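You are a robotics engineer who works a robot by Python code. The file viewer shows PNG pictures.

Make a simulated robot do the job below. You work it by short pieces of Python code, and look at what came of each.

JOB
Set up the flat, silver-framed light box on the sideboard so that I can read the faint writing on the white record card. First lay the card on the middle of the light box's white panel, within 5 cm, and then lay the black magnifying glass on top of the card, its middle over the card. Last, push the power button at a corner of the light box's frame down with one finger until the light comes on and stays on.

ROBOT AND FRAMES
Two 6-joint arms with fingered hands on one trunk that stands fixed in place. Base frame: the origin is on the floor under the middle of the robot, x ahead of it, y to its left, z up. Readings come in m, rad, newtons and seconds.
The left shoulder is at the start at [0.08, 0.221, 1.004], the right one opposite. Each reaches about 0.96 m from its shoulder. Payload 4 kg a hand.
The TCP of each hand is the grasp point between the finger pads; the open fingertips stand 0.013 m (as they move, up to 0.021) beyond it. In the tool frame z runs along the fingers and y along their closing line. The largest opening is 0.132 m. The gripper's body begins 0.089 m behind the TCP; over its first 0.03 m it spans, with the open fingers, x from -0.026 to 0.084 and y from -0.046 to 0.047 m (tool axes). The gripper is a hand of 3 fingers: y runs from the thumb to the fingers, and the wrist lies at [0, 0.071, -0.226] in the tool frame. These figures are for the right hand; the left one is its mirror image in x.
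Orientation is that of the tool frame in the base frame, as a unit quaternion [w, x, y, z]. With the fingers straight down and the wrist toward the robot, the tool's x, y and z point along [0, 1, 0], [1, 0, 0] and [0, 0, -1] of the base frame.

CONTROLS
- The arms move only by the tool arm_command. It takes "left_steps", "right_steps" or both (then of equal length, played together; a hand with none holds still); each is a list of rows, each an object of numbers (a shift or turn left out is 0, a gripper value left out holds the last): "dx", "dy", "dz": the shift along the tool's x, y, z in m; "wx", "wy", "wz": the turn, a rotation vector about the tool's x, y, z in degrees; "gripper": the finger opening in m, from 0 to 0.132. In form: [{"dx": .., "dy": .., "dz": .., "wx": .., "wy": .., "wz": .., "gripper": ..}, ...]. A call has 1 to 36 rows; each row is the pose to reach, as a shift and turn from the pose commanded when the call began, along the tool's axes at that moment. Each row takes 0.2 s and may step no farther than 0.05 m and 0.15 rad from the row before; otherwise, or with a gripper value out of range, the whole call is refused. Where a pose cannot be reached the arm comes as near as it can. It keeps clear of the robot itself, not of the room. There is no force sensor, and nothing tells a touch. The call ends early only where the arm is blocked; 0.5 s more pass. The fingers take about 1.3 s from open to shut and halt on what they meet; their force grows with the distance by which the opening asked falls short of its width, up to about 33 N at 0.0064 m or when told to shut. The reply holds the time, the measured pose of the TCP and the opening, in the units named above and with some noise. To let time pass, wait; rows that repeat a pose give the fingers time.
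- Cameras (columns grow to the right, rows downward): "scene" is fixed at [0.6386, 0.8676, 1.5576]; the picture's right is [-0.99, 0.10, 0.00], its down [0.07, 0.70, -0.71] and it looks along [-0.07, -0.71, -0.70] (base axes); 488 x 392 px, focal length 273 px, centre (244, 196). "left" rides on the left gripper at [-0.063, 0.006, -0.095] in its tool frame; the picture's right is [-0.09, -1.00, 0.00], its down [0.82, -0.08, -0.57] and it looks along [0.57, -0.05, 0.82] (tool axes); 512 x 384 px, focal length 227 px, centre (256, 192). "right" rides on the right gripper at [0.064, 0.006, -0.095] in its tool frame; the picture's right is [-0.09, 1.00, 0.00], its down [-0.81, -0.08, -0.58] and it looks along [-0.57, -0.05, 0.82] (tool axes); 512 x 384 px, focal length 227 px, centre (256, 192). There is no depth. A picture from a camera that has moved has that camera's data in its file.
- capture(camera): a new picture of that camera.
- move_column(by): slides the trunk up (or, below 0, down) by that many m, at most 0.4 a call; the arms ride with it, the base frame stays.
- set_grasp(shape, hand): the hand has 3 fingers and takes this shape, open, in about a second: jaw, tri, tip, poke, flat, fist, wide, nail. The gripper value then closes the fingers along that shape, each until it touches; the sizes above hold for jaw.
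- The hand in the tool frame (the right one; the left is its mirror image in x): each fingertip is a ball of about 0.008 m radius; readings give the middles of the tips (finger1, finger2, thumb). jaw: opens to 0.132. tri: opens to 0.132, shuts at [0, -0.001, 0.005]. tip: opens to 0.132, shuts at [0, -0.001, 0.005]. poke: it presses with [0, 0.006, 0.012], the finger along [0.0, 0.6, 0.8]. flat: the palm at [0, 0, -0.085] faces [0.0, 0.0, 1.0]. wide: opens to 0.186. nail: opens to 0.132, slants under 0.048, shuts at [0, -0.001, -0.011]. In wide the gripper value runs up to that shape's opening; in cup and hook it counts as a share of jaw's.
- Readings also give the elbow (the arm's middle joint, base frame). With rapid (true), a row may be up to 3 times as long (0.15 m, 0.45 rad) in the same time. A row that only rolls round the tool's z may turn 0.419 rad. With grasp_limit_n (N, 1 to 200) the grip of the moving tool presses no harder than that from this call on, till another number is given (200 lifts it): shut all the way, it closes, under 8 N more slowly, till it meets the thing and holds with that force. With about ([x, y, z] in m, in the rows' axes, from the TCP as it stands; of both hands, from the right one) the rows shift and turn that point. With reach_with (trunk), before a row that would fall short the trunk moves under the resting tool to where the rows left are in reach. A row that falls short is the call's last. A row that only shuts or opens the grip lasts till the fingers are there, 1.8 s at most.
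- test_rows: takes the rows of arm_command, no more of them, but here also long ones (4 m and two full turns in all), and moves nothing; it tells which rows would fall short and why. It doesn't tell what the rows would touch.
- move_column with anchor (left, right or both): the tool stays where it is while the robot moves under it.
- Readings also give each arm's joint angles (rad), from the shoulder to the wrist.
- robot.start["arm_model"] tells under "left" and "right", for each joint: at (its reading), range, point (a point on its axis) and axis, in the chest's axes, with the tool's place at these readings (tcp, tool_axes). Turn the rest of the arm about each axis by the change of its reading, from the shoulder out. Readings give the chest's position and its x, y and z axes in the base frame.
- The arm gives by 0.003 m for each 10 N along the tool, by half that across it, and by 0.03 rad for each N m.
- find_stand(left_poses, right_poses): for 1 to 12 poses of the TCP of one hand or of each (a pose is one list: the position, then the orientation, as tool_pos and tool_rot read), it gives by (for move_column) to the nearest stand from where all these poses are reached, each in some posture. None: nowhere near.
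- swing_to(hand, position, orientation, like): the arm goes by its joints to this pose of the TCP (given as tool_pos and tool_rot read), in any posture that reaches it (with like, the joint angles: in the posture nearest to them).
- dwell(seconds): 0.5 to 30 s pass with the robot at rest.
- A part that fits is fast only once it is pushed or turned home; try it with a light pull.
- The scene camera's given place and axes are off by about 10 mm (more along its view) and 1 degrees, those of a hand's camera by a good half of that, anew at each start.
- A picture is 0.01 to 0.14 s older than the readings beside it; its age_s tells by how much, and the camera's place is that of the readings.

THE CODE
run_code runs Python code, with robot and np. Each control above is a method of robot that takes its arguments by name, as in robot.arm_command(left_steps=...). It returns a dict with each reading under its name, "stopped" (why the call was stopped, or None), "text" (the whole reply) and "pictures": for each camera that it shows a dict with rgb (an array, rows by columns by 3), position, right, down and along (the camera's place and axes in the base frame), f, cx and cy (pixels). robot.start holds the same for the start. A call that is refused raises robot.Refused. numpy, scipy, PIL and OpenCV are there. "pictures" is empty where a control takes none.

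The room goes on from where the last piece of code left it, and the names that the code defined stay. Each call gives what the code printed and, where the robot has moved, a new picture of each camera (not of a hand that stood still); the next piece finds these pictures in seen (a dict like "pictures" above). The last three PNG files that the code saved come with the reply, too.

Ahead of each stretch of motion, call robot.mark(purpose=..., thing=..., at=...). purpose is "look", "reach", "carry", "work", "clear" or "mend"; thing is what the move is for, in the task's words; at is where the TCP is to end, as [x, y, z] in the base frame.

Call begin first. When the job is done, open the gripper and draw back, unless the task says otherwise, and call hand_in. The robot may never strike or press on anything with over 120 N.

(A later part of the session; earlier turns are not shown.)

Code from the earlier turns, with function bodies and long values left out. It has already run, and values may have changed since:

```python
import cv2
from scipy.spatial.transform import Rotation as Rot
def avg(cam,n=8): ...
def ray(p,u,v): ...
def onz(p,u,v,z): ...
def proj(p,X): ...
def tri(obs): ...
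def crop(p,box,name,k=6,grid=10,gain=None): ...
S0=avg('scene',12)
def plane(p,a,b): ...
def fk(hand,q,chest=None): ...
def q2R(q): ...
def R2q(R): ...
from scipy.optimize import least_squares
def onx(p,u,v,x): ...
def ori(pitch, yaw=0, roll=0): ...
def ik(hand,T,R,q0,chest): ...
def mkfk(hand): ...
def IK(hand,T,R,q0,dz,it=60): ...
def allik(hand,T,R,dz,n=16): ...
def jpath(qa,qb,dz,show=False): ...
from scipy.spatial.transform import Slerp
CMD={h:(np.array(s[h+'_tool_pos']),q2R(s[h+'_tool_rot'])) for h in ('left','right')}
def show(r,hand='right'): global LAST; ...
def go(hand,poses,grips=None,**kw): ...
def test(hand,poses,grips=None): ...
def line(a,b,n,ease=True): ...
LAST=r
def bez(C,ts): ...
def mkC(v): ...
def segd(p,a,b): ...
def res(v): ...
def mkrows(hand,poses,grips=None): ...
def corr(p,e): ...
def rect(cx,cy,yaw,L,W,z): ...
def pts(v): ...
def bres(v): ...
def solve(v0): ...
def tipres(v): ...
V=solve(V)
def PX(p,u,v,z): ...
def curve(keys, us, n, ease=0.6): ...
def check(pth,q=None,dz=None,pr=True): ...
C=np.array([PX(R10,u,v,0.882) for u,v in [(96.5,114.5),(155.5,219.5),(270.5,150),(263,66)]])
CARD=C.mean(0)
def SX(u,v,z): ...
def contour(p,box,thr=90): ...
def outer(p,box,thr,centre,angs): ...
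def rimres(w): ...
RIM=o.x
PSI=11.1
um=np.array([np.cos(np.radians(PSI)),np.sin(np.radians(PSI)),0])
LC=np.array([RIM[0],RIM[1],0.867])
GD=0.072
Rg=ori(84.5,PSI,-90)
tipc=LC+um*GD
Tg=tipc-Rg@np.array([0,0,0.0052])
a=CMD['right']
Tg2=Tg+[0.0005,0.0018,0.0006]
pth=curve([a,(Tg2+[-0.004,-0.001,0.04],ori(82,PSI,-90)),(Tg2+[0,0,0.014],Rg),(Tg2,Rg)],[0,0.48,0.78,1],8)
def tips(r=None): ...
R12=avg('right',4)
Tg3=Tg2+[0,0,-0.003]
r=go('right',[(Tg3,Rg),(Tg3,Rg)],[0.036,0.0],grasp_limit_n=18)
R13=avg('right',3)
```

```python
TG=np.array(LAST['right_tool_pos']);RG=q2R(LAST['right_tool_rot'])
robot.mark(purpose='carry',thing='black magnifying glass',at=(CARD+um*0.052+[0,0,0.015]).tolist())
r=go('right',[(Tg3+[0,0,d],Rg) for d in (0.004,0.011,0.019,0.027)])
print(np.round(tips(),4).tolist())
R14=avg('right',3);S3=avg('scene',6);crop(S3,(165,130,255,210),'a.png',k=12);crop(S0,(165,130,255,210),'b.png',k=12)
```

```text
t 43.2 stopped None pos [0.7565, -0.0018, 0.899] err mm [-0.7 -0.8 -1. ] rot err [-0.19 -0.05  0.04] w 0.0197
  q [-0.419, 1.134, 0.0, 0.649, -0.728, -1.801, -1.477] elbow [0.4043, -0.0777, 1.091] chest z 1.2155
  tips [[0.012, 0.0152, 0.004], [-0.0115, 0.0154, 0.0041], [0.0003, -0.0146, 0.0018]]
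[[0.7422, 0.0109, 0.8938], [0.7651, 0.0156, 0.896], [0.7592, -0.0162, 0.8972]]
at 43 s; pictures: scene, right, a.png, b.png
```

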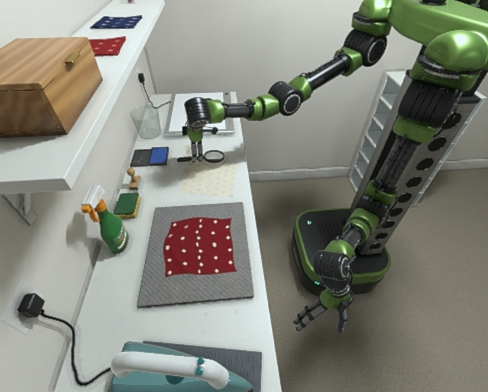

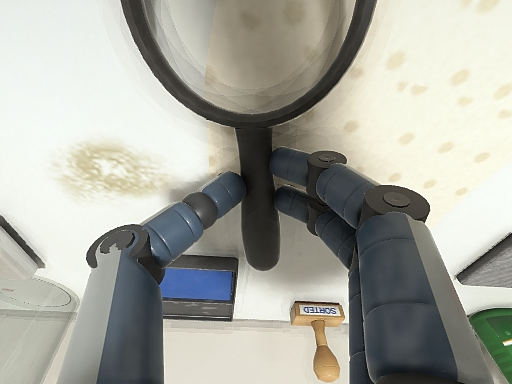

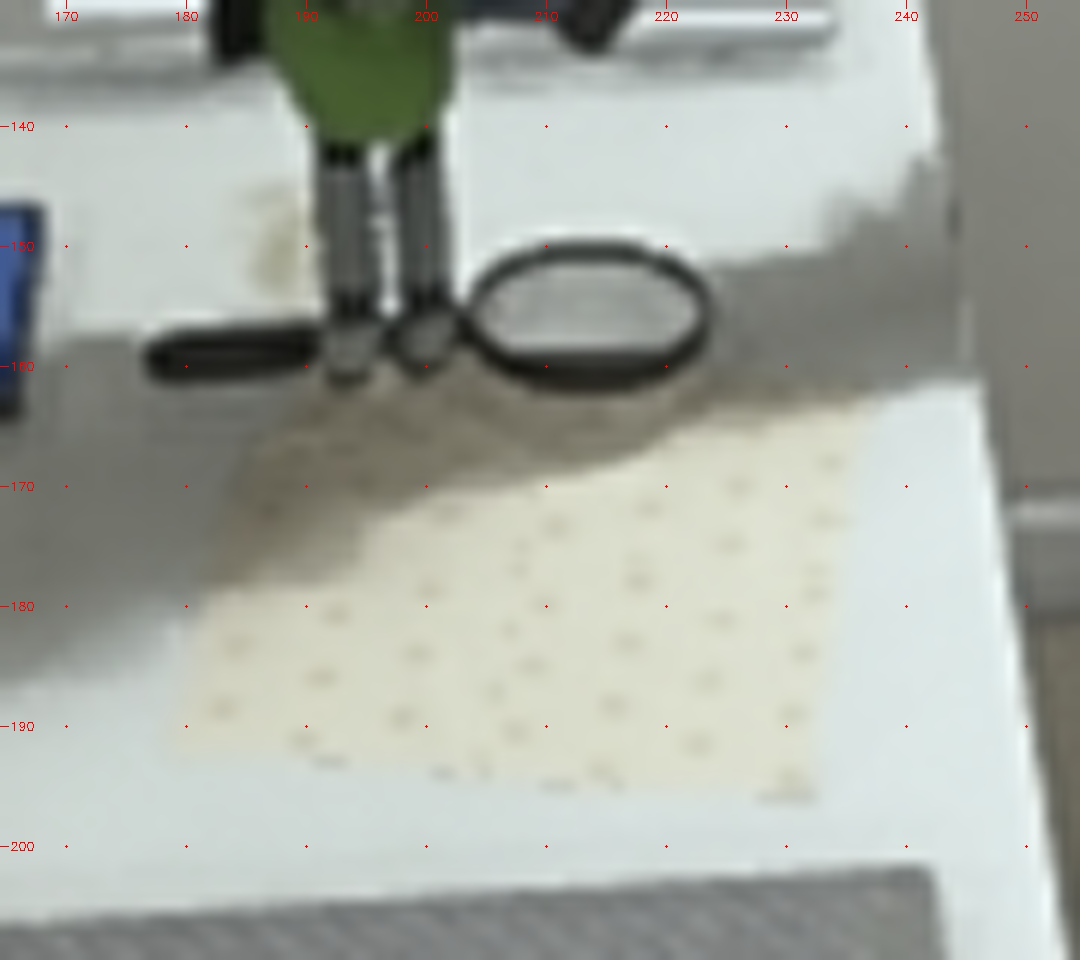

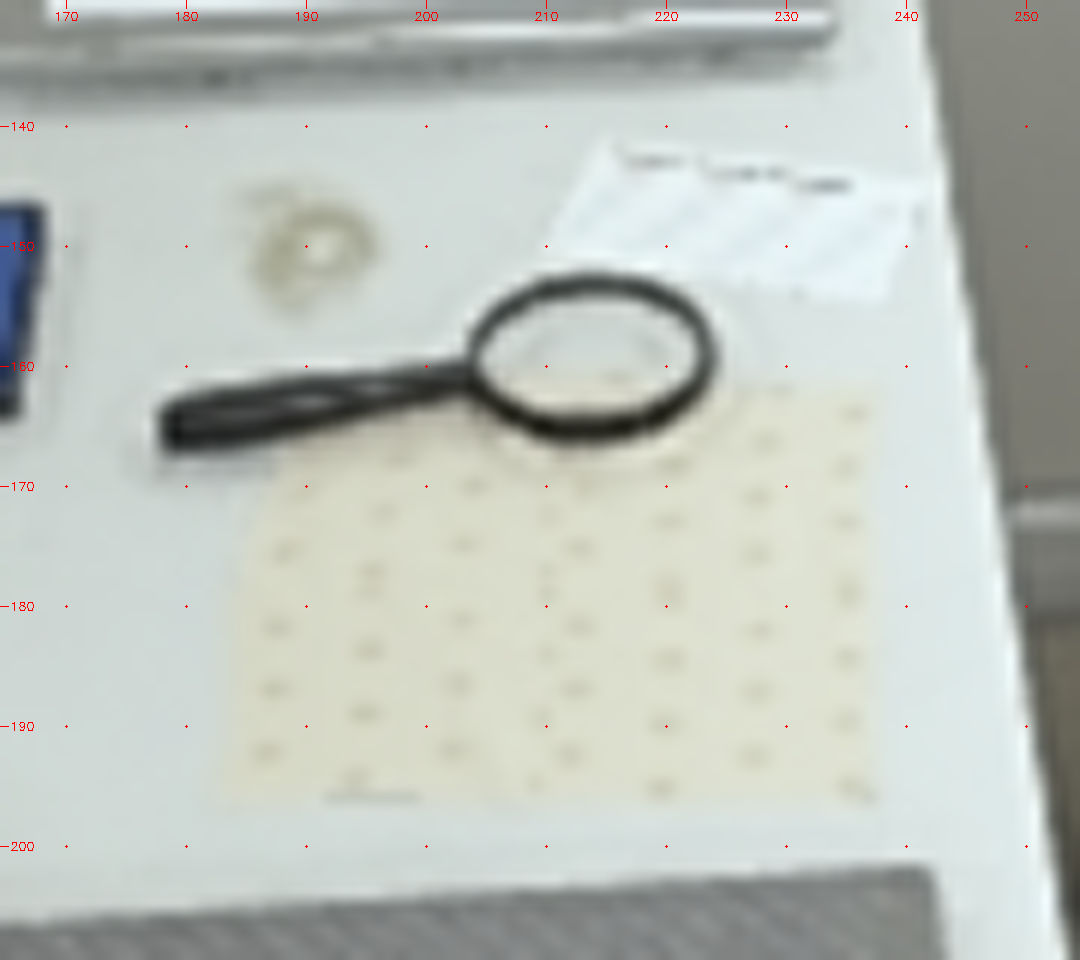

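```python
def fitrim(sil,w0):
    th=np.linspace(0,2*np.pi,180,endpoint=False)
    def f(w):
        Rm=Rot.from_rotvec([w[3],w[4],0]).as_matrix();out=[]
        for pc,sp,wt in sil:
            U=[]
            for z in (-0.0058,0.0058):
                X=(Rm@np.c_[0.0419*np.cos(th),0.0419*np.sin(th),np.full(180,z)].T).T+w[:3]-pc['position'];al=X@pc['along']
                U.append(np.c_[pc['cx']+pc['f']*(X@pc['right'])/al,pc['cy']+pc['f']*(X@pc['down'])/al]-.5)
            H=cv2.convexHull(np.vstack(U).astype(np.float32))
            out+=[wt*cv2.pointPolygonTest(H,(float(u),float(v)),True) for u,v in sp]
        return np.array(out)
    st=np.array([2e-4]*3+[3e-3]*2)
    o=least_squares(f,w0,x_scale=st,jac=lambda w:np.array([(f(w+d)-f(w-d))/(2*d.sum()) for d in np.diag(st)]).T)
    print('rim',np.round(o.x[:3],4).tolist(),'tilt x,y deg',np.degrees(o.x[3:]),'res',o.fun.std().round(2));return o.x
def outer2(p,centre,angs,thr,rmax,box):
    from scipy.ndimage import map_coordinates
    g=p['rgb'].mean(2).astype(float);out=[]
    for a_ in np.radians(angs):
        rr=np.arange(0,rmax,0.05);u=centre[0]+rr*np.cos(a_);v=centre[1]+rr*np.sin(a_)
        ok=(u>box[0])&(u<box[2])&(v>box[1])&(v<box[3]);u,v=u[ok],v[ok]
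        val=map_coordinates(g,[v,u],order=1);i=np.where(val<thr)[0]
        if len(i) and i[-1]<len(u)-5: out.append((u[i[-1]],v[i[-1]]))
    return np.array(out)
Sc=corr(S0,V[:6])
an=list(range(2,66,7))+list(range(100,180,7))
for nm,p in (('R12',R12),('R13',R13),('R14',R14)):
    sp=outer2(p,(247,1),an,62,150,(90,0,400,133))
    print(nm);w=fitrim([(corr(p,V[6:12]),sp,1)],np.array([0.6865,-0.0165,0.8666+(0.02 if nm=='R14' else 0),0,0]))
sp0=outer2(S0,(214,159.3),range(-150,150,15),130,14,(0,0,488,392));print('S0');fitrim([(Sc,sp0,1),(corr(R12,V[6:12]),outer2(R12,(247,1),an,62,150,(90,0,400,133)),0.5)],np.array([0.6865,-0.0165,0.8666,0,0]))
sp3=outer2(S3,(213.5,155.7),range(-150,150,15),85,14,(0,0,488,392));print('S3');W14=fitrim([(Sc,sp3,1),(corr(R14,V[6:12]),sp,0.5)],np.array([0.6865,-0.0165,0.886,0,0]))
print('handle end',SX(176.3,159.3,0.895),proj(Sc,[0.833,0.011,0.868+0.024])-.5,proj(Sc,[0.833,0.011,0.868])-.5)
for (u0,v0),(u1,v1) in [((182.5,196.5),(178.8,192.7)),((237.7,196.5),(232.5,196.3))]: print('sheet corner',SX(u0,v0,.86),SX(u1,v1,.86))
```

```text
R12
rim [0.6868, -0.015, 0.8616] tilt x,y deg [-2.581 -0.279] res 2.23
R13
rim [0.6831, -0.0174, 0.8702] tilt x,y deg [19.176 -0.621] res 1.91
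R14
rim [0.6879, -0.0135, 0.8851] tilt x,y deg [7.746 7.278] res 2.38
S0
rim [0.6867, -0.017, 0.8636] tilt x,y deg [5.957 2.919] res 0.93
S3
rim [0.6866, -0.0137, 0.8852] tilt x,y deg [9.233 2.115] res 0.92
handle end [0.833 0.005 0.895] [176.224 160.828] [177.3   165.595]
sheet corner [0.803 0.179 0.86 ] [0.818 0.158 0.86 ]
sheet corner [0.607 0.197 0.86 ] [0.625 0.195 0.86 ]
at 43 s; pictures: none, as the robot has not moved
```

```python
Rm=Rot.from_rotvec(-np.radians(5)*um).as_matrix()@Rg
offL=RG.T@(W14[:3]-np.array(LAST['right_tool_pos']))
lens_goal=CARD-um*0.02
Tm=lens_goal-Rm@offL;Tm[2]=0.882+0.0165;print(Tm,offL)
a=CMD['right']
keys=[a,(a[0]+[-0.001,-0.045,0.028],Rg),(np.array([0.782,-0.215,0.94]),Slerp([0,1],Rot.from_matrix([Rg,Rm]))(0.5).as_matrix()),(Tm+[-0.003,0.02,0.034],Rm),(Tm+[0,0,0.017],Rm)]
pth=curve(keys,[0,0.15,0.52,0.91,1],15)
check(pth+[(Tm,Rm)])
t=test('right',pth+[(Tm,Rm)])
if 'every row is in reach' in t['text']:
    robot.mark(purpose='carry',thing='black magnifying glass',at=Tm.tolist())
    r=go('right',pth);print(np.round(tips(),4).tolist())
    R15=avg('right',3);S4=avg('scene',6);crop(S4,(160,80,240,140),'a.png',k=14)
```

```text
[ 0.816 -0.402  0.898] [0.072 0.002 0.007]
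[ 0.757 -0.01   0.908] [-0.407  1.131  0.668 -0.724 -1.81  -1.498] 0.0001 el [ 0.408 -0.08   1.091] step 0.012 0.0
[ 0.756 -0.024  0.919] [-0.389  1.109  0.745 -0.732 -1.839 -1.549] 0.0 el [ 0.408 -0.087  1.083] step 0.017 0.0
[ 0.756 -0.043  0.927] [-0.363  1.083  0.824 -0.74  -1.862 -1.606] 0.0 el [ 0.408 -0.097  1.074] step 0.021 0.0
[ 0.757 -0.07   0.932] [-0.326  1.054  0.894 -0.745 -1.869 -1.662] 0.0 el [ 0.408 -0.11   1.064] step 0.027 0.002
[ 0.762 -0.104  0.935] [-0.278  1.035  0.942 -0.751 -1.858 -1.72 ] 0.0 el [ 0.41  -0.127  1.058] step 0.035 0.008
[ 0.769 -0.144  0.938] [-0.222  1.026  0.966 -0.754 -1.831 -1.774] 0.0 el [ 0.414 -0.146  1.055] step 0.041 0.012
[ 0.777 -0.186  0.94 ] [-0.163  1.026  0.968 -0.752 -1.792 -1.82 ] 0.0 el [ 0.418 -0.166  1.055] step 0.043 0.013
[ 0.784 -0.225  0.94 ] [-0.106  1.031  0.957 -0.747 -1.749 -1.857] 0.0 el [ 0.421 -0.185  1.056] step 0.04 0.011
[ 0.791 -0.266  0.939] [-0.049  1.044  0.926 -0.74  -1.696 -1.886] 0.0 el [ 0.425 -0.204  1.061] step 0.041 0.012
[ 0.799 -0.305  0.938] [ 0.005  1.066  0.874 -0.732 -1.636 -1.905] 0.0 el [ 0.428 -0.223  1.069] step 0.04 0.012
[ 0.805 -0.339  0.937] [ 0.052  1.094  0.809 -0.725 -1.575 -1.914] 0.0 el [ 0.432 -0.239  1.078] step 0.035 0.01
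[ 0.81  -0.366  0.935] [ 0.088  1.123  0.742 -0.719 -1.522 -1.916] 0.0 el [ 0.435 -0.252  1.088] step 0.027 0.006
[ 0.813 -0.384  0.932] [ 0.113  1.147  0.686 -0.714 -1.48  -1.913] 0.0 el [ 0.437 -0.261  1.097] step 0.019 0.001
[ 0.815 -0.395  0.924] [ 0.129  1.159  0.637 -0.711 -1.442 -1.9  ] 0.0 el [ 0.437 -0.267  1.101] step 0.014 0.0
[ 0.816 -0.402  0.915] [ 0.138  1.165  0.6   -0.711 -1.413 -1.887] 0.0 el [ 0.438 -0.271  1.104] step 0.011 0.0
[ 0.816 -0.402  0.898] [ 0.138  1.157  0.567 -0.716 -1.382 -1.859] 0.0 el [ 0.437 -0.27   1.101] step 0.017 0.0
every row is in reach
right fingertips at the last pose, as now bent (base frame): [[0.801, -0.392, 0.893], [0.824, -0.387, 0.895], [0.818, -0.418, 0.898]]
t 47.3 stopped None pos [0.814, -0.403, 0.915] err mm [-1.8 -0.9 -0.5] rot err [-0.04  0.1  -0.07] w 0.0
  q [0.141, 1.152, 0.0, 0.644, -0.703, -1.431, -1.908] elbow [0.4336, -0.2725, 1.0977] chest z 1.2141
  tips [[0.0121, 0.0024, 0.0043], [-0.0128, 0.0015, 0.0033], [-0.0003, -0.0016, 0.0016]]
[[0.8022, -0.4033, 0.9094], [0.8266, -0.3992, 0.9128], [0.8148, -0.4046, 0.9136]]
at 47 s; pictures: scene, right, a.png
```

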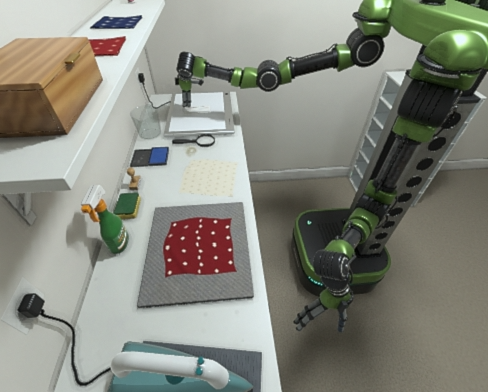

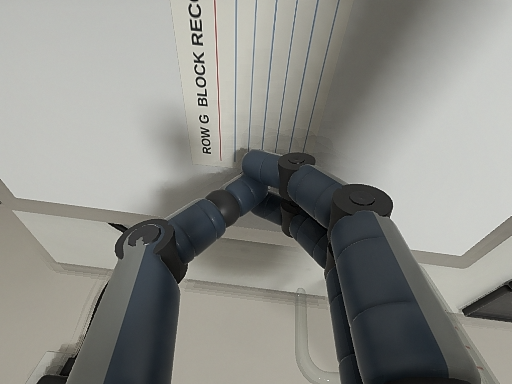

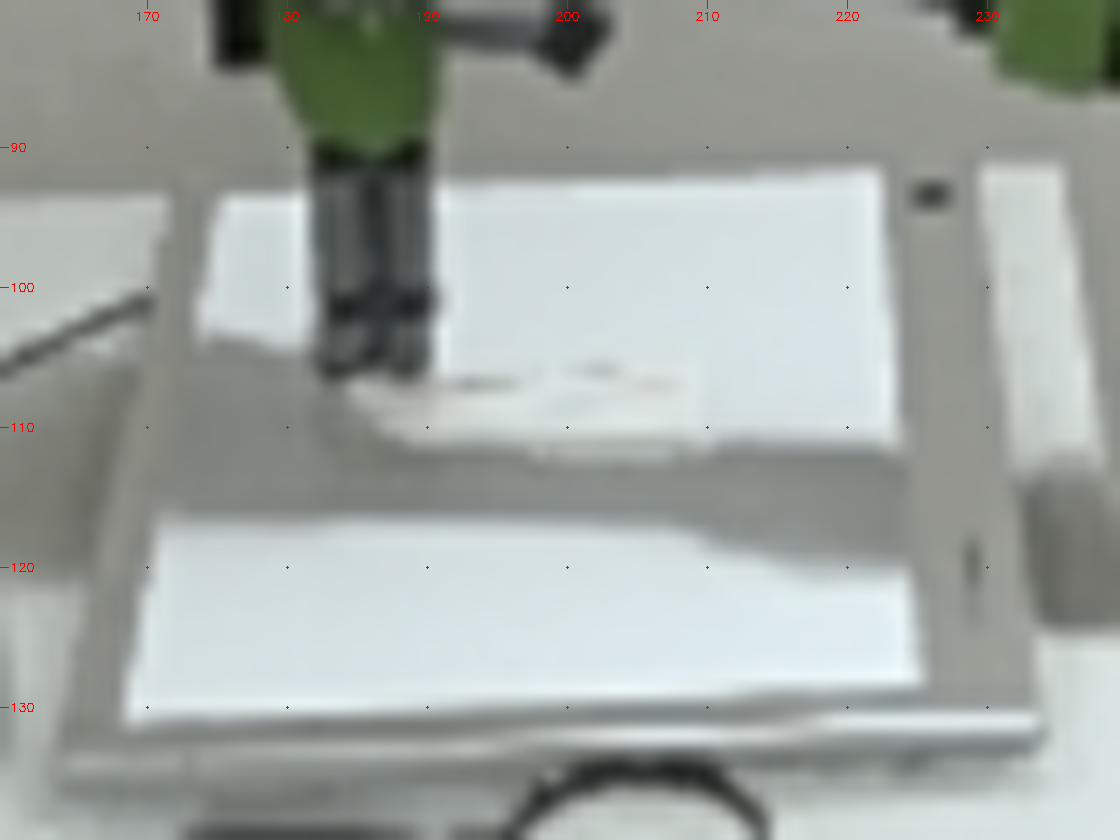

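```python
S4=avg('scene',12);crop(S4,(160,122,235,160),'a.png',k=16,grid=5);crop(S0,(160,122,235,160),'b.png',k=16,grid=5)
print('card',PX(R15,192.5,164.5,0.882),C[2])
```

```text
card [ 0.83  -0.448  0.882] [ 0.831 -0.447  0.882]
at 47 s; pictures: a.png, b.png
```

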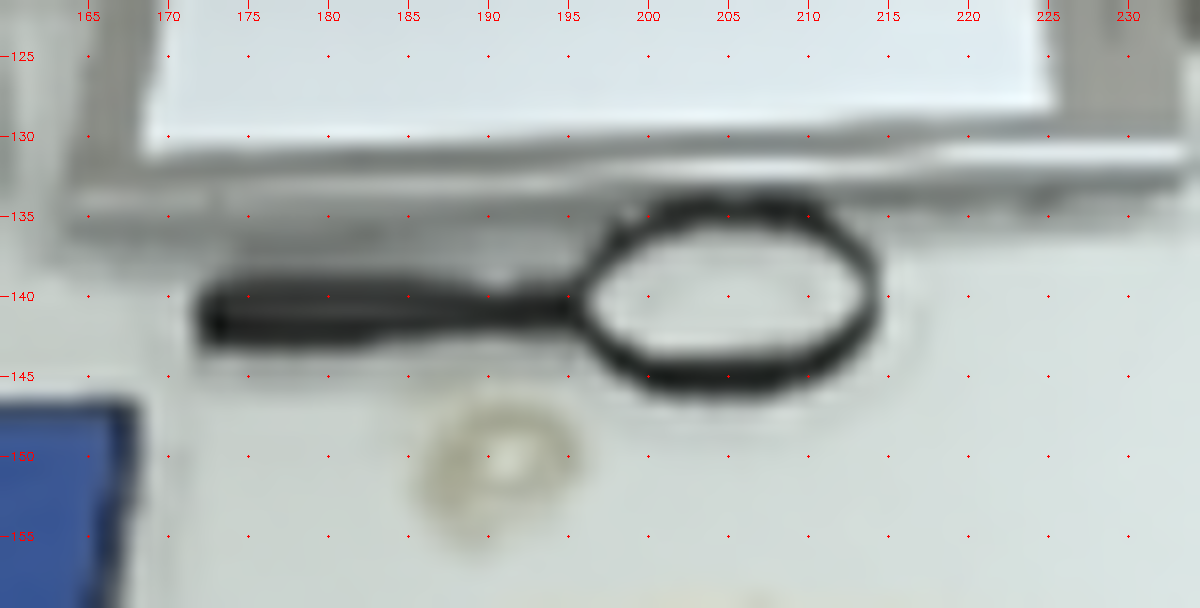

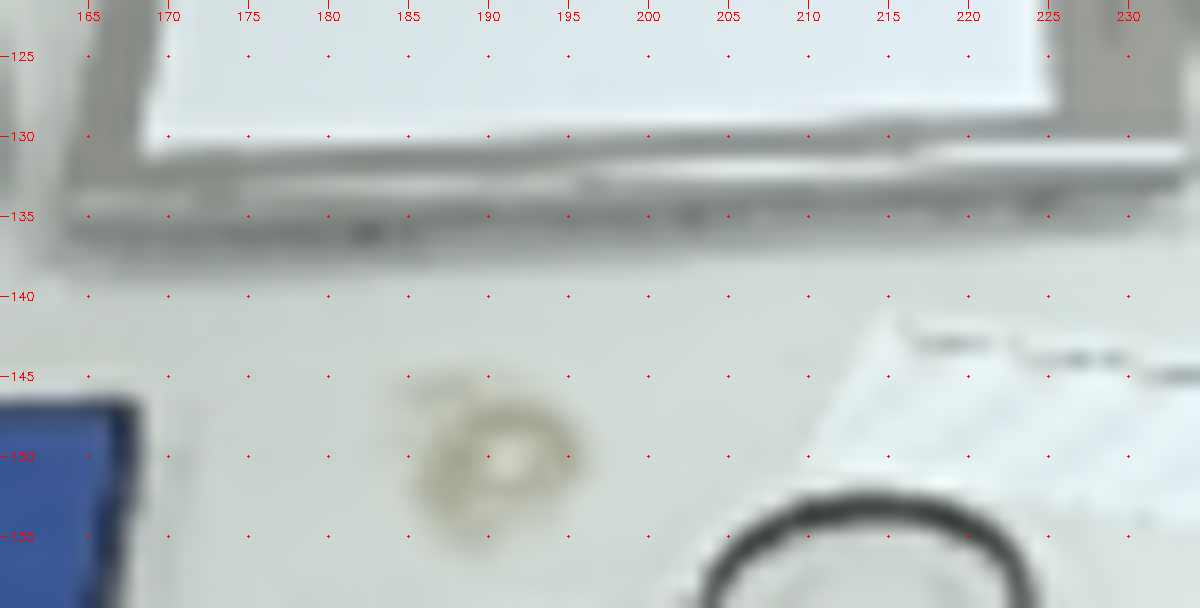

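```python
L2=SX(204.7,139.8,0.8666);E2=SX(171.5,141.3,0.868);print(L2,E2,'ref',SX(214,159.3,0.8666),SX(177.5,165,0.868))
PSI2=np.degrees(np.arctan2(E2[1]-L2[1],E2[0]-L2[0]))+2.0;print(PSI2)
u2=np.array([np.cos(np.radians(PSI2)),np.sin(np.radians(PSI2)),0])
G2=L2+u2*0.068
pre=(G2+[-0.035,0.002,0.078],ori(74,PSI2,-90))
robot.mark(purpose='mend',thing='black magnifying glass',at=(G2+[0,0,0.006]).tolist())
a=CMD['right']
mid=(np.array([0.79,-0.31,0.95]),Slerp([0,1],Rot.from_matrix([a[1],pre[1]]))(0.45).as_matrix())
pth=curve([a,mid,pre],[0,0.42,1],9)
check(pth)
t=test('right',pth)
if 'every row is in reach' in t['text']:
    r=robot.set_grasp(shape='nail',hand='right');show(r)
    r=go('right',pth,list(np.linspace(0.115,0.03,7))+[None,None]);print(np.round(tips(),4).tolist())
    R16=avg('right',5);crop(R16,(60,0,440,330),'a.png',k=4,grid=20)
```

```text
[ 0.726 -0.161  0.867] [ 0.871 -0.162  0.868] ref [ 0.687 -0.017  0.867] [0.832 0.007 0.868]
1.844704243330185
[ 0.812 -0.389  0.923] [ 0.122  1.126  0.707 -0.706 -1.475 -1.902] 0.0 el [ 0.434 -0.264  1.088] step 0.016 0.018
[ 0.805 -0.368  0.935] [ 0.096  1.083  0.83  -0.706 -1.551 -1.908] 0.0 el [ 0.429 -0.255  1.073] step 0.025 0.028
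[ 0.798 -0.34   0.945] [ 0.06   1.042  0.945 -0.712 -1.629 -1.899] 0.0 el [ 0.424 -0.242  1.059] step 0.03 0.034
[ 0.79  -0.308  0.95 ] [ 0.016  1.002  1.042 -0.723 -1.698 -1.869] 0.0 el [ 0.418 -0.226  1.045] step 0.034 0.036
[ 0.781 -0.273  0.95 ] [-0.035  0.964  1.119 -0.737 -1.756 -1.825] 0.0 el [ 0.411 -0.209  1.033] step 0.036 0.036
[ 0.774 -0.237  0.949] [-0.089  0.936  1.174 -0.753 -1.806 -1.774] 0.0 el [ 0.405 -0.192  1.023] step 0.037 0.034
[ 0.767 -0.204  0.948] [-0.14   0.916  1.209 -0.767 -1.846 -1.721] 0.0 el [ 0.399 -0.176  1.017] step 0.034 0.03
[ 0.762 -0.176  0.946] [-0.184  0.904  1.227 -0.778 -1.874 -1.674] 0.0 el [ 0.395 -0.163  1.013] step 0.028 0.023
[ 0.759 -0.157  0.945] [-0.213  0.898  1.233 -0.784 -1.891 -1.64 ] 0.0 el [ 0.392 -0.154  1.011] step 0.019 0.015
every row is in reach
right fingertips at the last pose, as now bent (base frame): [[0.747, -0.158, 0.938], [0.77, -0.157, 0.945], [0.758, -0.161, 0.943]]
t 48.2 stopped None pos [0.8138, -0.4027, 0.915] err mm [-2.  -0.6 -0.5] rot err [-0.04  0.1  -0.07] w 0.1319
  q [0.141, 1.152, 0.0, 0.644, -0.703, -1.431, -1.908] elbow [0.4336, -0.2725, 1.0977] chest z 1.2141
  tips [[0.0123, 0.0702, 0.0066], [-0.0114, 0.0713, 0.0071], [0.0003, -0.0695, 0.0063]]
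t 51.0 stopped None pos [0.7571, -0.1585, 0.9449] err mm [-1.5 -1.3  0.3] rot err [-0.29  0.12  0.2 ] w 0.0283
  q [-0.209, 0.894, 0.0, 1.251, -0.789, -1.895, -1.656] elbow [0.3889, -0.1551, 1.0094] chest z 1.2147
  tips [[0.0121, 0.0228, -0.0112], [-0.0118, 0.0235, -0.0109], [0.0001, -0.0227, -0.0105]]
[[0.7416, -0.1362, 0.9523], [0.7646, -0.1346, 0.9585], [0.7549, -0.1812, 0.9551]]
at 51 s; pictures: scene, right, a.png
```

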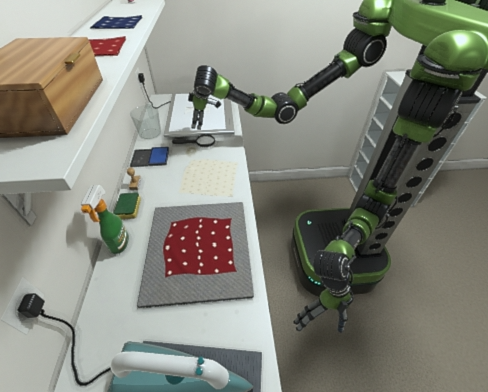

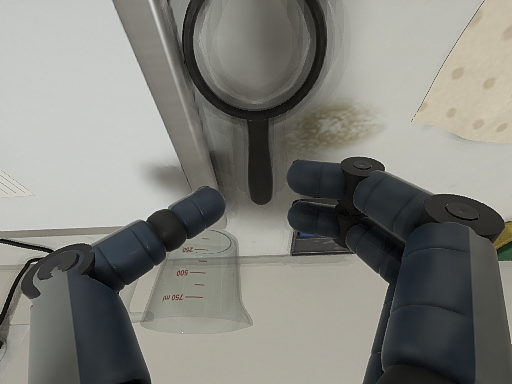

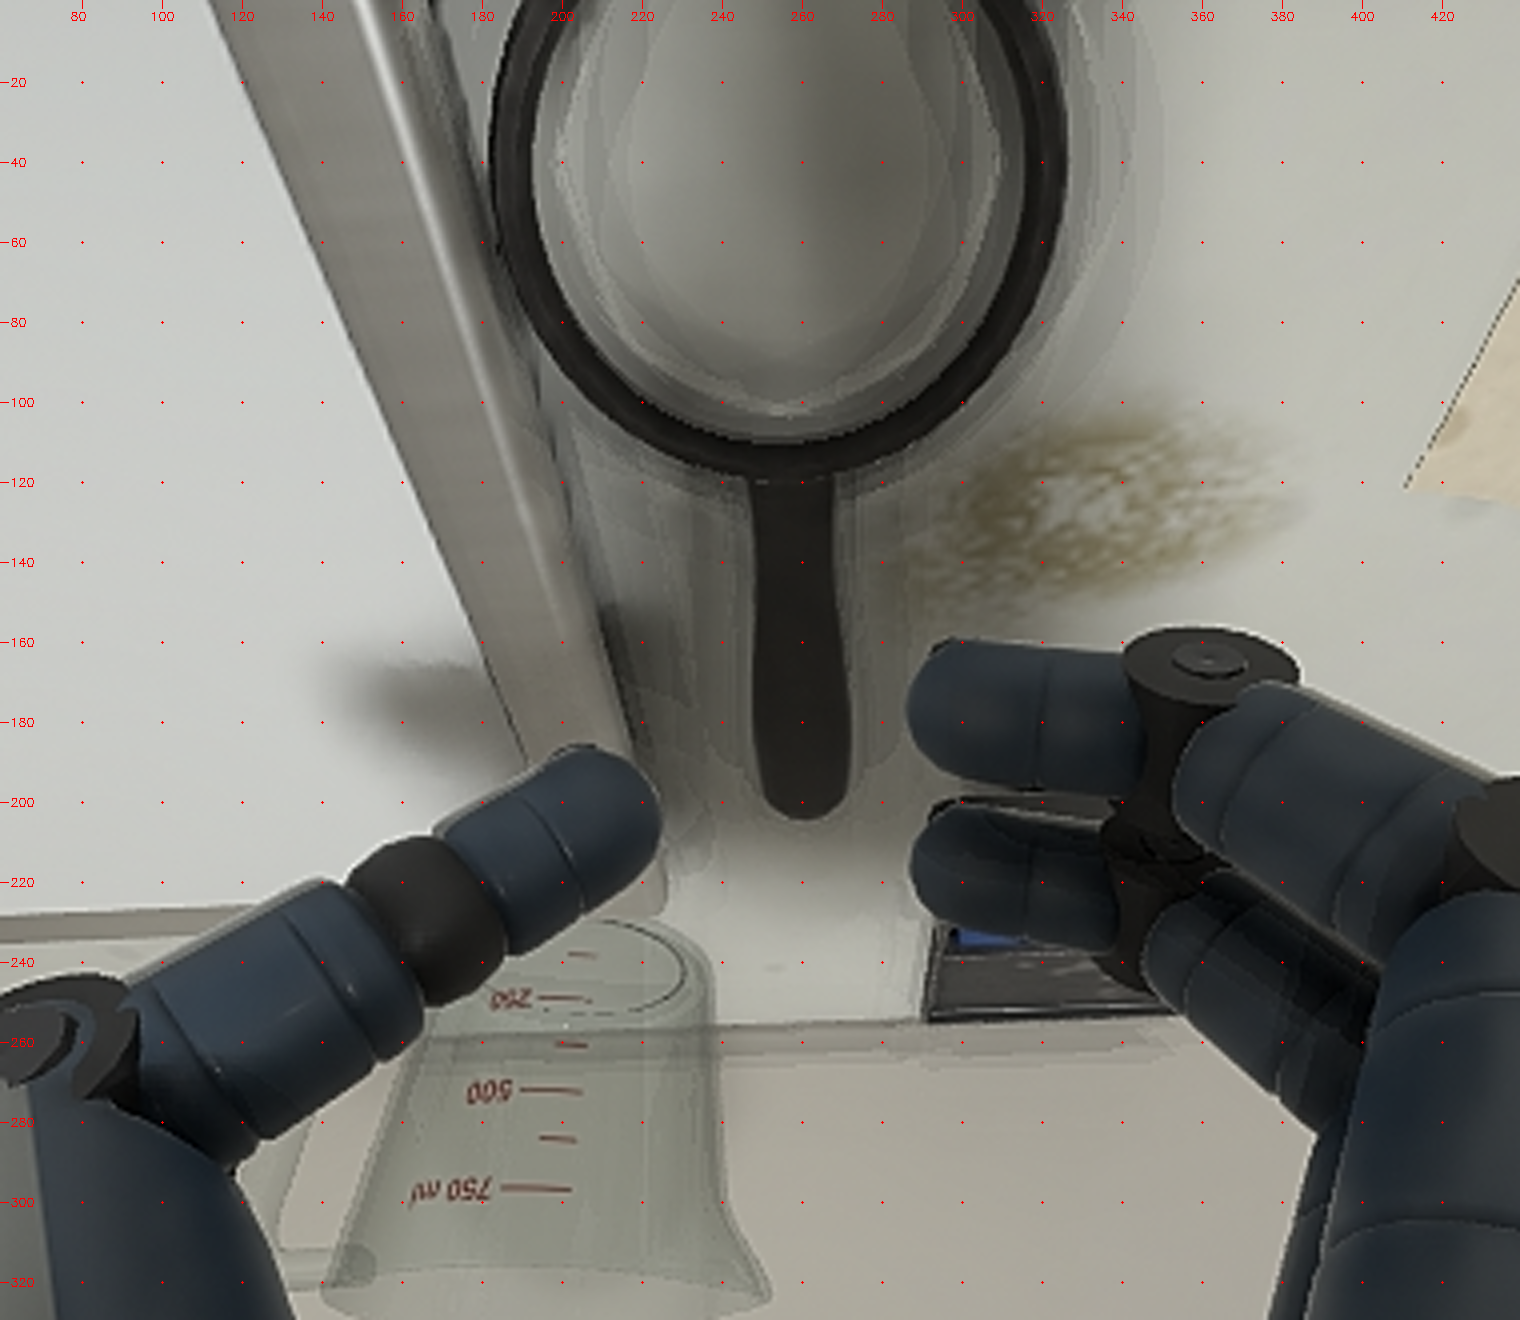

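```python
Tt=np.array(LAST['right_tool_pos']);Rt=q2R(LAST['right_tool_rot']);pc=corr(R16,V[6:12])
def intool(u,v,x=0.0):
    o,d=ray(pc,u+.5,v+.5);o=Rt.T@(o-Tt);d=Rt.T@d;return o+d*(x-o[0])/d[0]
print('thumb tip',intool(207,203),'distal',intool(166,229.5),'mid',intool(62,290),intool(58,260,0.011))
print('f1',intool(304,177,0.012),intool(361.5,164,0.012+0.0095),intool(462,211,0.012+0.0105))
sp=outer2(R16,(253,40),list(range(-25,66,7))+list(range(110,205,7)),45,100,(170,0,340,125))
sil=[(R16,np.array([p for p in sp]))]
def rimres2(w): return rimres([w[0],w[1],0.0419,0.8603,0.872])
o=least_squares(rimres2,[0.726,-0.161],x_scale=0.001,loss='soft_l1',jac=lambda w:np.array([(rimres2(w+d)-rimres2(w-d))/4e-4 for d in np.eye(2)*2e-4]).T);print(o.x,np.round(o.fun,1));L2=np.r_[o.x,0.8662]
for v,(ul,ur) in [(122,(247,267.7)),(135,(247.7,267.7)),(160,(247.3,270.5)),(182,(247.7,272.2))]:
    A_,B_=PX(R16,ul,v,0.867),PX(R16,ur,v,0.867);M=(A_+B_)/2;print(np.round(M,4).tolist(),round(np.linalg.norm(A_-B_),4),round(np.linalg.norm(M[:2]-L2[:2]),4),np.degrees(np.arctan2(M[1]-L2[1],M[0]-L2[0])).round(1))
print('panel edge',PX(R16,112,0,0.8815),PX(R16,180,162,0.8815))
for z in (0.866,0.872,0.877): print('box side',z,PX(R16,166.5,0,z),PX(R16,200,120,z),PX(R16,217,185,z))
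print('highlight',PX(R16,151,5,0.88),PX(R16,183,100,0.88))
crop(R16,(140,0,260,140),'a.png',k=9,gain=(20,170))
```

```text
thumb tip [ 0.    -0.025 -0.008] distal [ 0.    -0.041 -0.025] mid [ 0.    -0.069 -0.052] [ 0.011 -0.066 -0.048]
f1 [ 0.012  0.021 -0.009] [ 0.021  0.042 -0.018] [ 0.022  0.056 -0.049]
[ 0.722 -0.158] [ 1.2  0.6  0.8  0.7  0.2  0.5  0.5  0.8  0.3  0.3  0.1  0.2 -0.   0.5  0.8  1.1  1.   0.9  1.   0.4 -0.7  0.4  0.3  0.4  0.6  0.5  0.5]
[0.7689, -0.1577, 0.867] 0.016 0.0473 -0.1
[0.7811, -0.158, 0.867] 0.0163 0.0595 -0.3
[0.8087, -0.1581, 0.867] 0.0211 0.0871 -0.3
[0.8389, -0.1583, 0.867] 0.0248 0.1173 -0.3
panel edge [ 0.689 -0.222  0.881] [ 0.793 -0.223  0.881]
box side 0.866 [ 0.693 -0.202  0.866] [ 0.765 -0.202  0.866] [ 0.841 -0.203  0.866]
box side 0.872 [ 0.692 -0.2    0.872] [ 0.761 -0.2    0.872] [ 0.835 -0.201  0.872]
box side 0.877 [ 0.691 -0.198  0.877] [ 0.758 -0.198  0.877] [ 0.829 -0.199  0.877]
highlight [ 0.692 -0.206  0.88 ] [ 0.741 -0.205  0.88 ]
at 51 s; pictures: a.png
```

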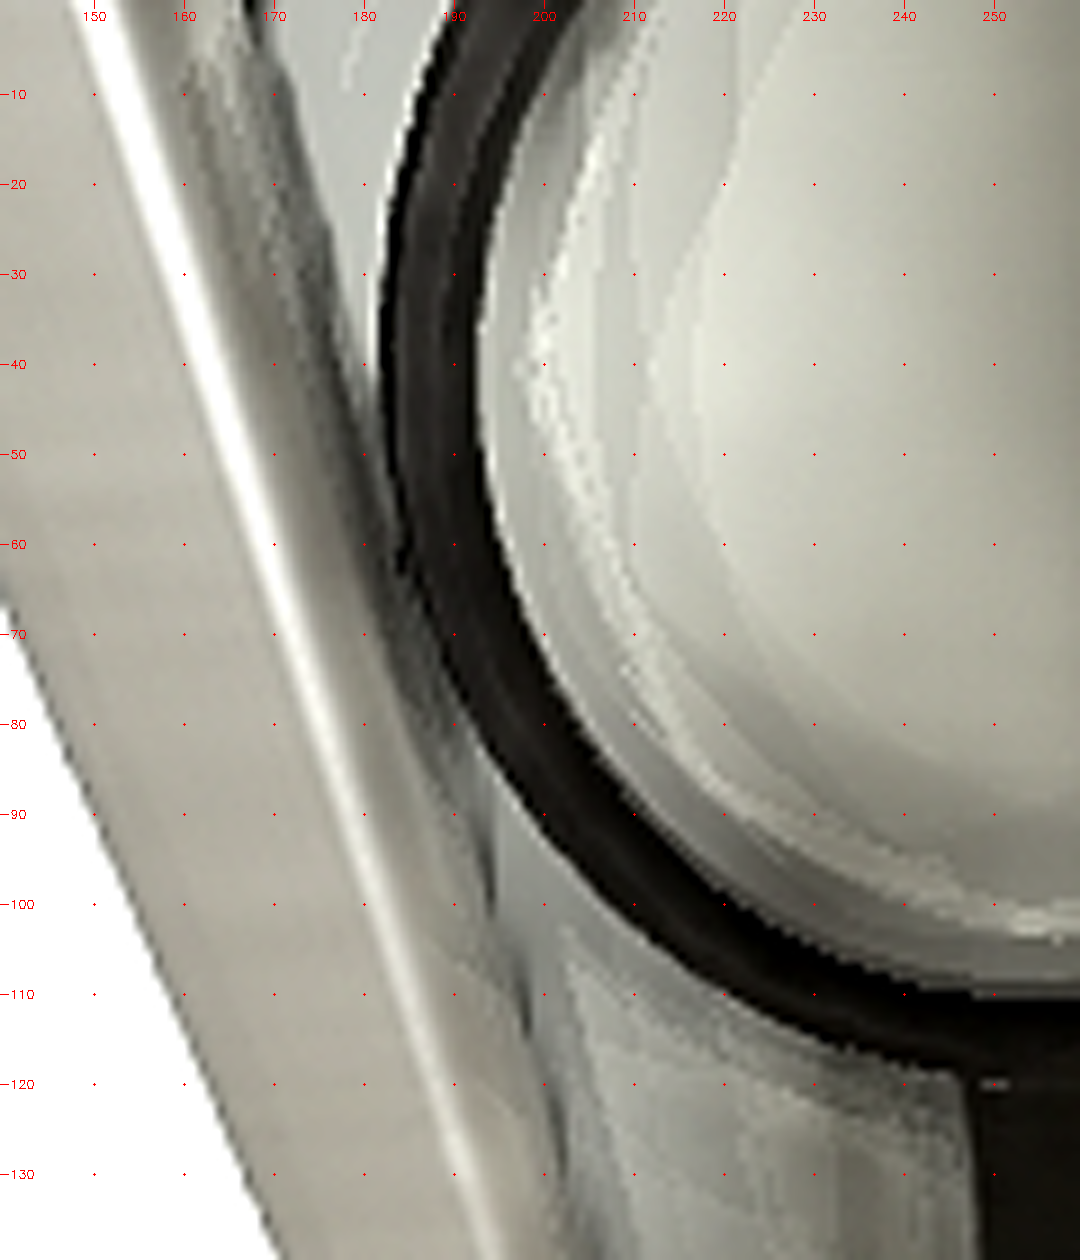

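```python
Rr=ori(90,60,-90);print(Rr.T)
Tr=np.array([L2[0],L2[1]+0.001,0.8735])
dzn=LAST['chest position'][2]-1.0038
q=check([(Tr+[0,0,0.05],Rr),(Tr,Rr),(Tr+[0,0,0.045],Rr),(np.array([0.745,-0.411,0.915]),Rr),(np.array([0.745,-0.411,0.896]),Rr),(np.array([0.745,-0.411,0.95]),Rr)])
q=check([(np.array([0.745,-0.411,0.896]),ori(90,52,-90))],q=q)
a=CMD['right']
pth=curve([a,(Tr+[0.008,0,0.056],Slerp([0,1],Rot.from_matrix([a[1],Rr]))(0.75).as_matrix()),(Tr+[0,0,0.028],Rr)],[0,0.66,1],10)
check(pth);t=test('right',pth+[(Tr,Rr)])
```

```text
[[-0.5   -0.866 -0.   ]
 [-0.866  0.5    0.   ]
 [ 0.     0.    -1.   ]]
[ 0.722 -0.157  0.924] [-0.171  0.778  1.431 -0.425 -1.633 -2.602] 0.0 el [ 0.368 -0.172  0.975] step 0.043 1.049
[ 0.722 -0.157  0.874] [-0.171  0.712  1.394 -0.424 -1.539 -2.56 ] 0.0 el [ 0.352 -0.174  0.957] step 0.05 0.0
[ 0.722 -0.157  0.919] [-0.171  0.771  1.429 -0.424 -1.624 -2.598] 0.0 el [ 0.366 -0.172  0.973] step 0.045 0.0
[ 0.745 -0.411  0.915] [ 0.251  0.856  1.249 -0.176 -1.43  -2.907] 0.0001 el [ 0.38  -0.298  0.998] step 0.255 0.0
[ 0.745 -0.411  0.896] [ 0.251  0.833  1.234 -0.177 -1.392 -2.9  ] 0.0 el [ 0.375 -0.296  0.991] step 0.019 0.0
[ 0.745 -0.411  0.95 ] [ 0.251  0.904  1.267 -0.175 -1.494 -2.918] 0.0 el [ 0.39  -0.3    1.013] step 0.054 0.0
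[ 0.745 -0.411  0.896] [ 0.236  0.843  1.215 -0.274 -1.414 -2.763] 0.0 el [ 0.379 -0.292  0.994] step 0.259 0.916
[ 0.755 -0.157  0.944] [-0.211  0.885  1.259 -0.77  -1.865 -1.72 ] 0.0 el [ 0.389 -0.155  1.008] step 0.003 0.082
[ 0.751 -0.157  0.944] [-0.207  0.868  1.294 -0.745 -1.828 -1.833] 0.0 el [ 0.386 -0.157  1.002] step 0.005 0.119
[ 0.745 -0.157  0.942] [-0.201  0.849  1.33  -0.707 -1.787 -1.964] 0.0 el [ 0.382 -0.16   0.996] step 0.006 0.14
[ 0.74  -0.157  0.939] [-0.195  0.83   1.362 -0.66  -1.747 -2.099] 0.0 el [ 0.378 -0.162  0.991] step 0.006 0.147
[ 0.735 -0.157  0.935] [-0.189  0.813  1.387 -0.607 -1.71  -2.226] 0.0 el [ 0.375 -0.165  0.985] step 0.006 0.142
[ 0.731 -0.157  0.931] [-0.184  0.799  1.405 -0.554 -1.68  -2.34 ] 0.0 el [ 0.372 -0.167  0.981] step 0.006 0.128
[ 0.727 -0.157  0.925] [-0.179  0.785  1.416 -0.507 -1.654 -2.434] 0.0 el [ 0.369 -0.169  0.977] step 0.007 0.108
[ 0.724 -0.157  0.916] [-0.175  0.769  1.419 -0.469 -1.628 -2.505] 0.0 el [ 0.366 -0.171  0.973] step 0.009 0.085
[ 0.723 -0.157  0.907] [-0.172  0.756  1.419 -0.441 -1.607 -2.554] 0.0 el [ 0.363 -0.172  0.969] step 0.009 0.061
[ 0.722 -0.157  0.902] [-0.171  0.747  1.418 -0.424 -1.592 -2.584] 0.0001 el [ 0.361 -0.173  0.966] step 0.006 0.037
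every row is in reach
right fingertips at the last pose, as now bent (base frame): [[0.695, -0.158, 0.885], [0.707, -0.137, 0.885], [0.742, -0.171, 0.885]]
at 51 s; pictures: scene
```

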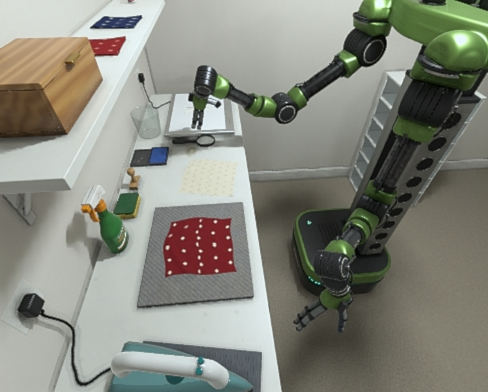

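```python
robot.mark(purpose='mend',thing='black magnifying glass',at=Tr.tolist())
r=robot.set_grasp(shape='jaw',hand='right')
pth=curve([a,(Tr+[0.008,0.001,0.054],Slerp([0,1],Rot.from_matrix([a[1],Rr]))(0.72).as_matrix()),(Tr+[0.001,0.001,0.022],Rr)],[0,0.66,1],11)
r=go('right',pth,list(np.linspace(0.126,0.096,6))+[None]*5);print(np.round(tips(),4).tolist())
R17=avg('right',4);crop(R17,(100,40,420,300),'a.png',k=4,grid=20)
```

```text
t 54.7 stopped None pos [0.7233, -0.1574, 0.8969] err mm [ 0.7 -1.8  1.4] rot err [-0.02  0.26  0.26] w 0.0987
  q [-0.166, 0.749, 0.0, 1.414, -0.421, -1.587, -2.587] elbow [0.3614, -0.1725, 0.9649] chest z 1.2147
  tips [[0.0122, 0.0551, 0.0059], [-0.012, 0.0564, 0.0042], [-0.0004, -0.0569, 0.0044]]
[[0.6694, -0.1407, 0.8912], [0.6803, -0.119, 0.8929], [0.7729, -0.1853, 0.8923]]
at 55 s; pictures: scene, right, a.png
```

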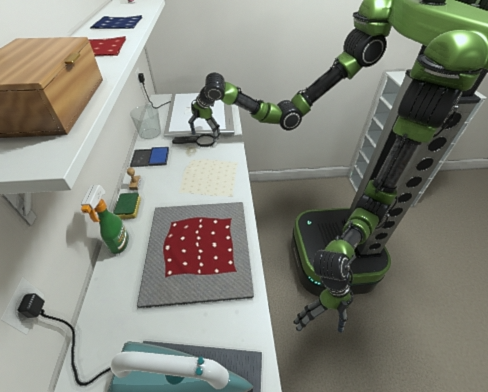

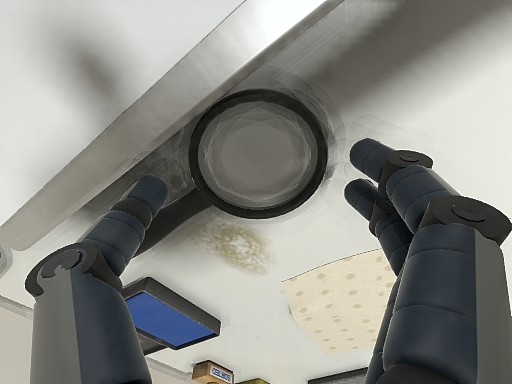

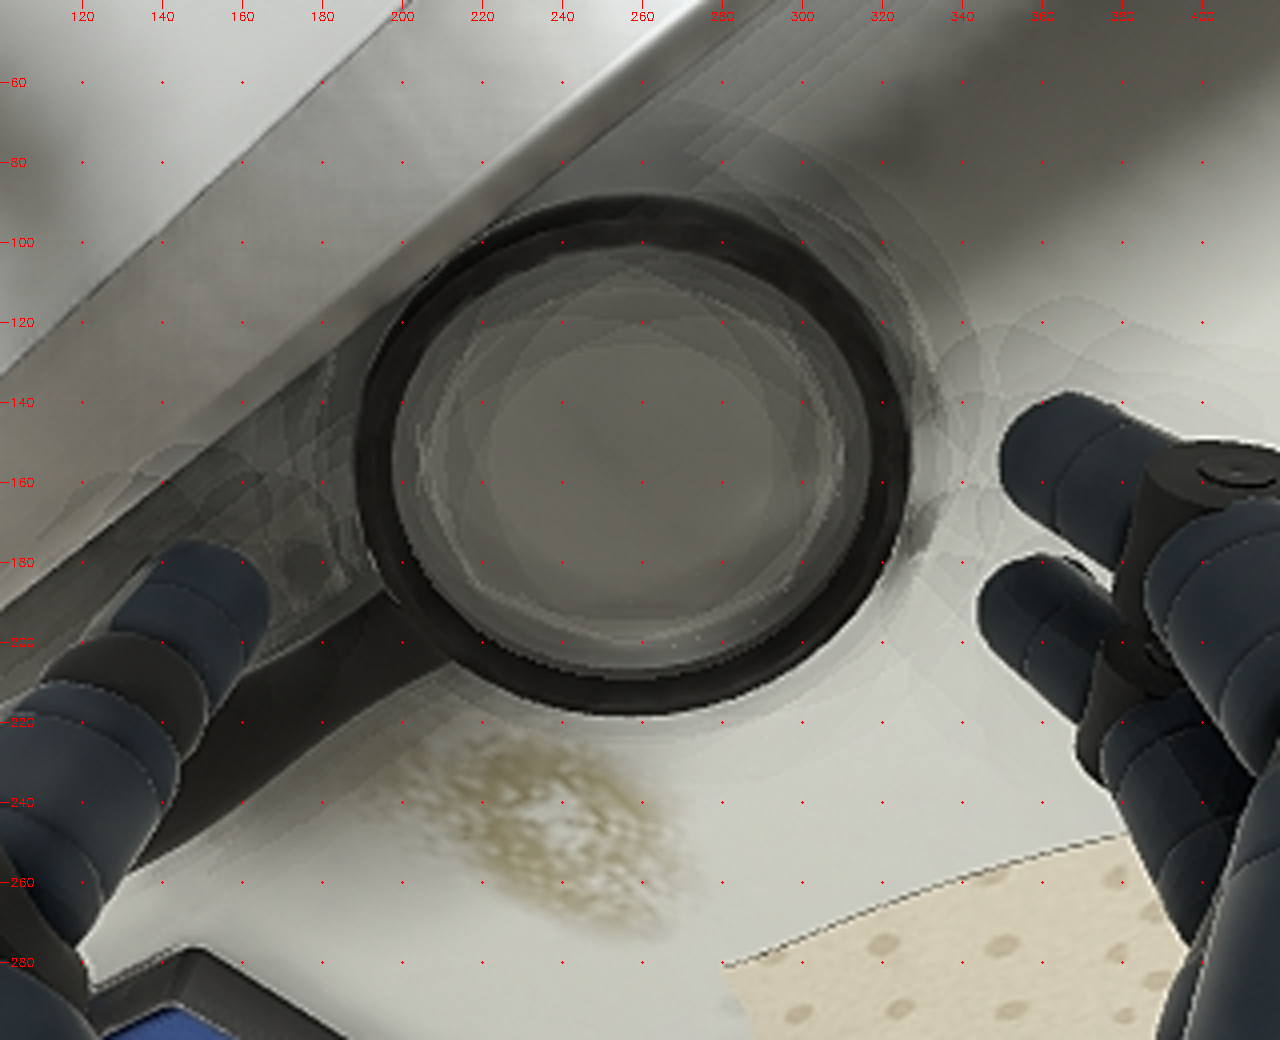

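```python
sp=outer2(R17,(257,153),list(range(-110,130,10))+list(range(165,215,10)),38,80,(170,70,340,230))
sil=[(R17,sp)]
o=least_squares(rimres2,L2[:2],x_scale=0.001,loss='soft_l1',jac=lambda w:np.array([(rimres2(w+d)-rimres2(w-d))/4e-4 for d in np.eye(2)*2e-4]).T);print(np.round(o.x,4).tolist(),np.round(o.fun,1))
sil=[(R17,sp),(R16,outer2(R16,(253,40),list(range(-25,66,7))+list(range(110,160,7)),45,100,(170,0,340,125)))]
f3=lambda w: rimres([w[0],w[1],w[2],w[3],w[3]+0.0117])
o=least_squares(f3,[*L2[:2],0.042,0.8603],x_scale=0.001,loss='soft_l1',jac=lambda w:np.array([(f3(w+d)-f3(w-d))/4e-4 for d in np.eye(4)*2e-4]).T);print(np.round(o.x,4).tolist(),o.fun.std())
print('box edge',PX(R17,286,40,0.879),PX(R17,100,192,0.879),'panel',PX(R17,201,40,0.8815),PX(R17,100,133.5,0.8815))
```

```text
[0.7215, -0.1571] [ 0.6  0.6  0.7  0.7  0.6  0.3 -1.  -1.2 -1.8  0.1  0.4  0.1  0.6  0.4  0.2  0.2  0.3  0.4  0.7  0.2 -0.   0.  -0.1  0.2  0.6  1.   0.6 -0.7 -1.1]
[0.7211, -0.1576, 0.0413, 0.8614] 0.5812816329104776
box edge [ 0.675 -0.203  0.879] [ 0.809 -0.201  0.879] panel [ 0.704 -0.223  0.881] [ 0.774 -0.224  0.881]
at 55 s; pictures: none, as the robot has not moved
```

```python
a=CMD['right'];Tr2=a[0]+[-0.002,0.0008,-0.0232]
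r=go('right',[(a[0]+(Tr2-a[0])*t,Rr) for t in (0.35,0.7,0.92,1)]);print(np.round(tips(),4).tolist())
zz=tips()[:,2]
if not r['stopped'] and zz.mean()<0.8698:
    r=go('right',[(Tr2,Rr)],[0.0],grasp_limit_n=14);print(np.round(tips(),4).tolist())
R18=avg('right',4);crop(R18,(100,60,420,320),'a.png',k=4,grid=20)
```

```text
t 55.7 stopped None pos [0.7198, -0.1572, 0.8733] err mm [-0.8 -2.4  1. ] rot err [0.04 0.16 0.16] w 0.0987
  q [-0.168, 0.71, 0.0, 1.41, -0.421, -1.55, -2.569] elbow [0.3514, -0.1741, 0.9528] chest z 1.2147
  tips [[0.0122, 0.0551, 0.0059], [-0.012, 0.0564, 0.0042], [-0.0004, -0.0569, 0.0044]]
[[0.6659, -0.1404, 0.8676], [0.6768, -0.1187, 0.8692], [0.7693, -0.1852, 0.8687]]
t 56.5 stopped None pos [0.7196, -0.1573, 0.8732] err mm [-1.  -2.5  0.9] rot err [0.08 0.31 0.16] w 0.0855
  q [-0.168, 0.712, 0.0, 1.408, -0.419, -1.55, -2.569] elbow [0.3514, -0.1741, 0.9528] chest z 1.2147
  tips [[0.0114, 0.0505, 0.0052], [-0.0123, 0.0493, 0.0048], [-0.0004, -0.0505, 0.0033]]
[[0.6701, -0.1421, 0.8683], [0.6829, -0.1221, 0.8687], [0.7636, -0.1821, 0.8696]]
at 57 s; pictures: scene, right, a.png
```

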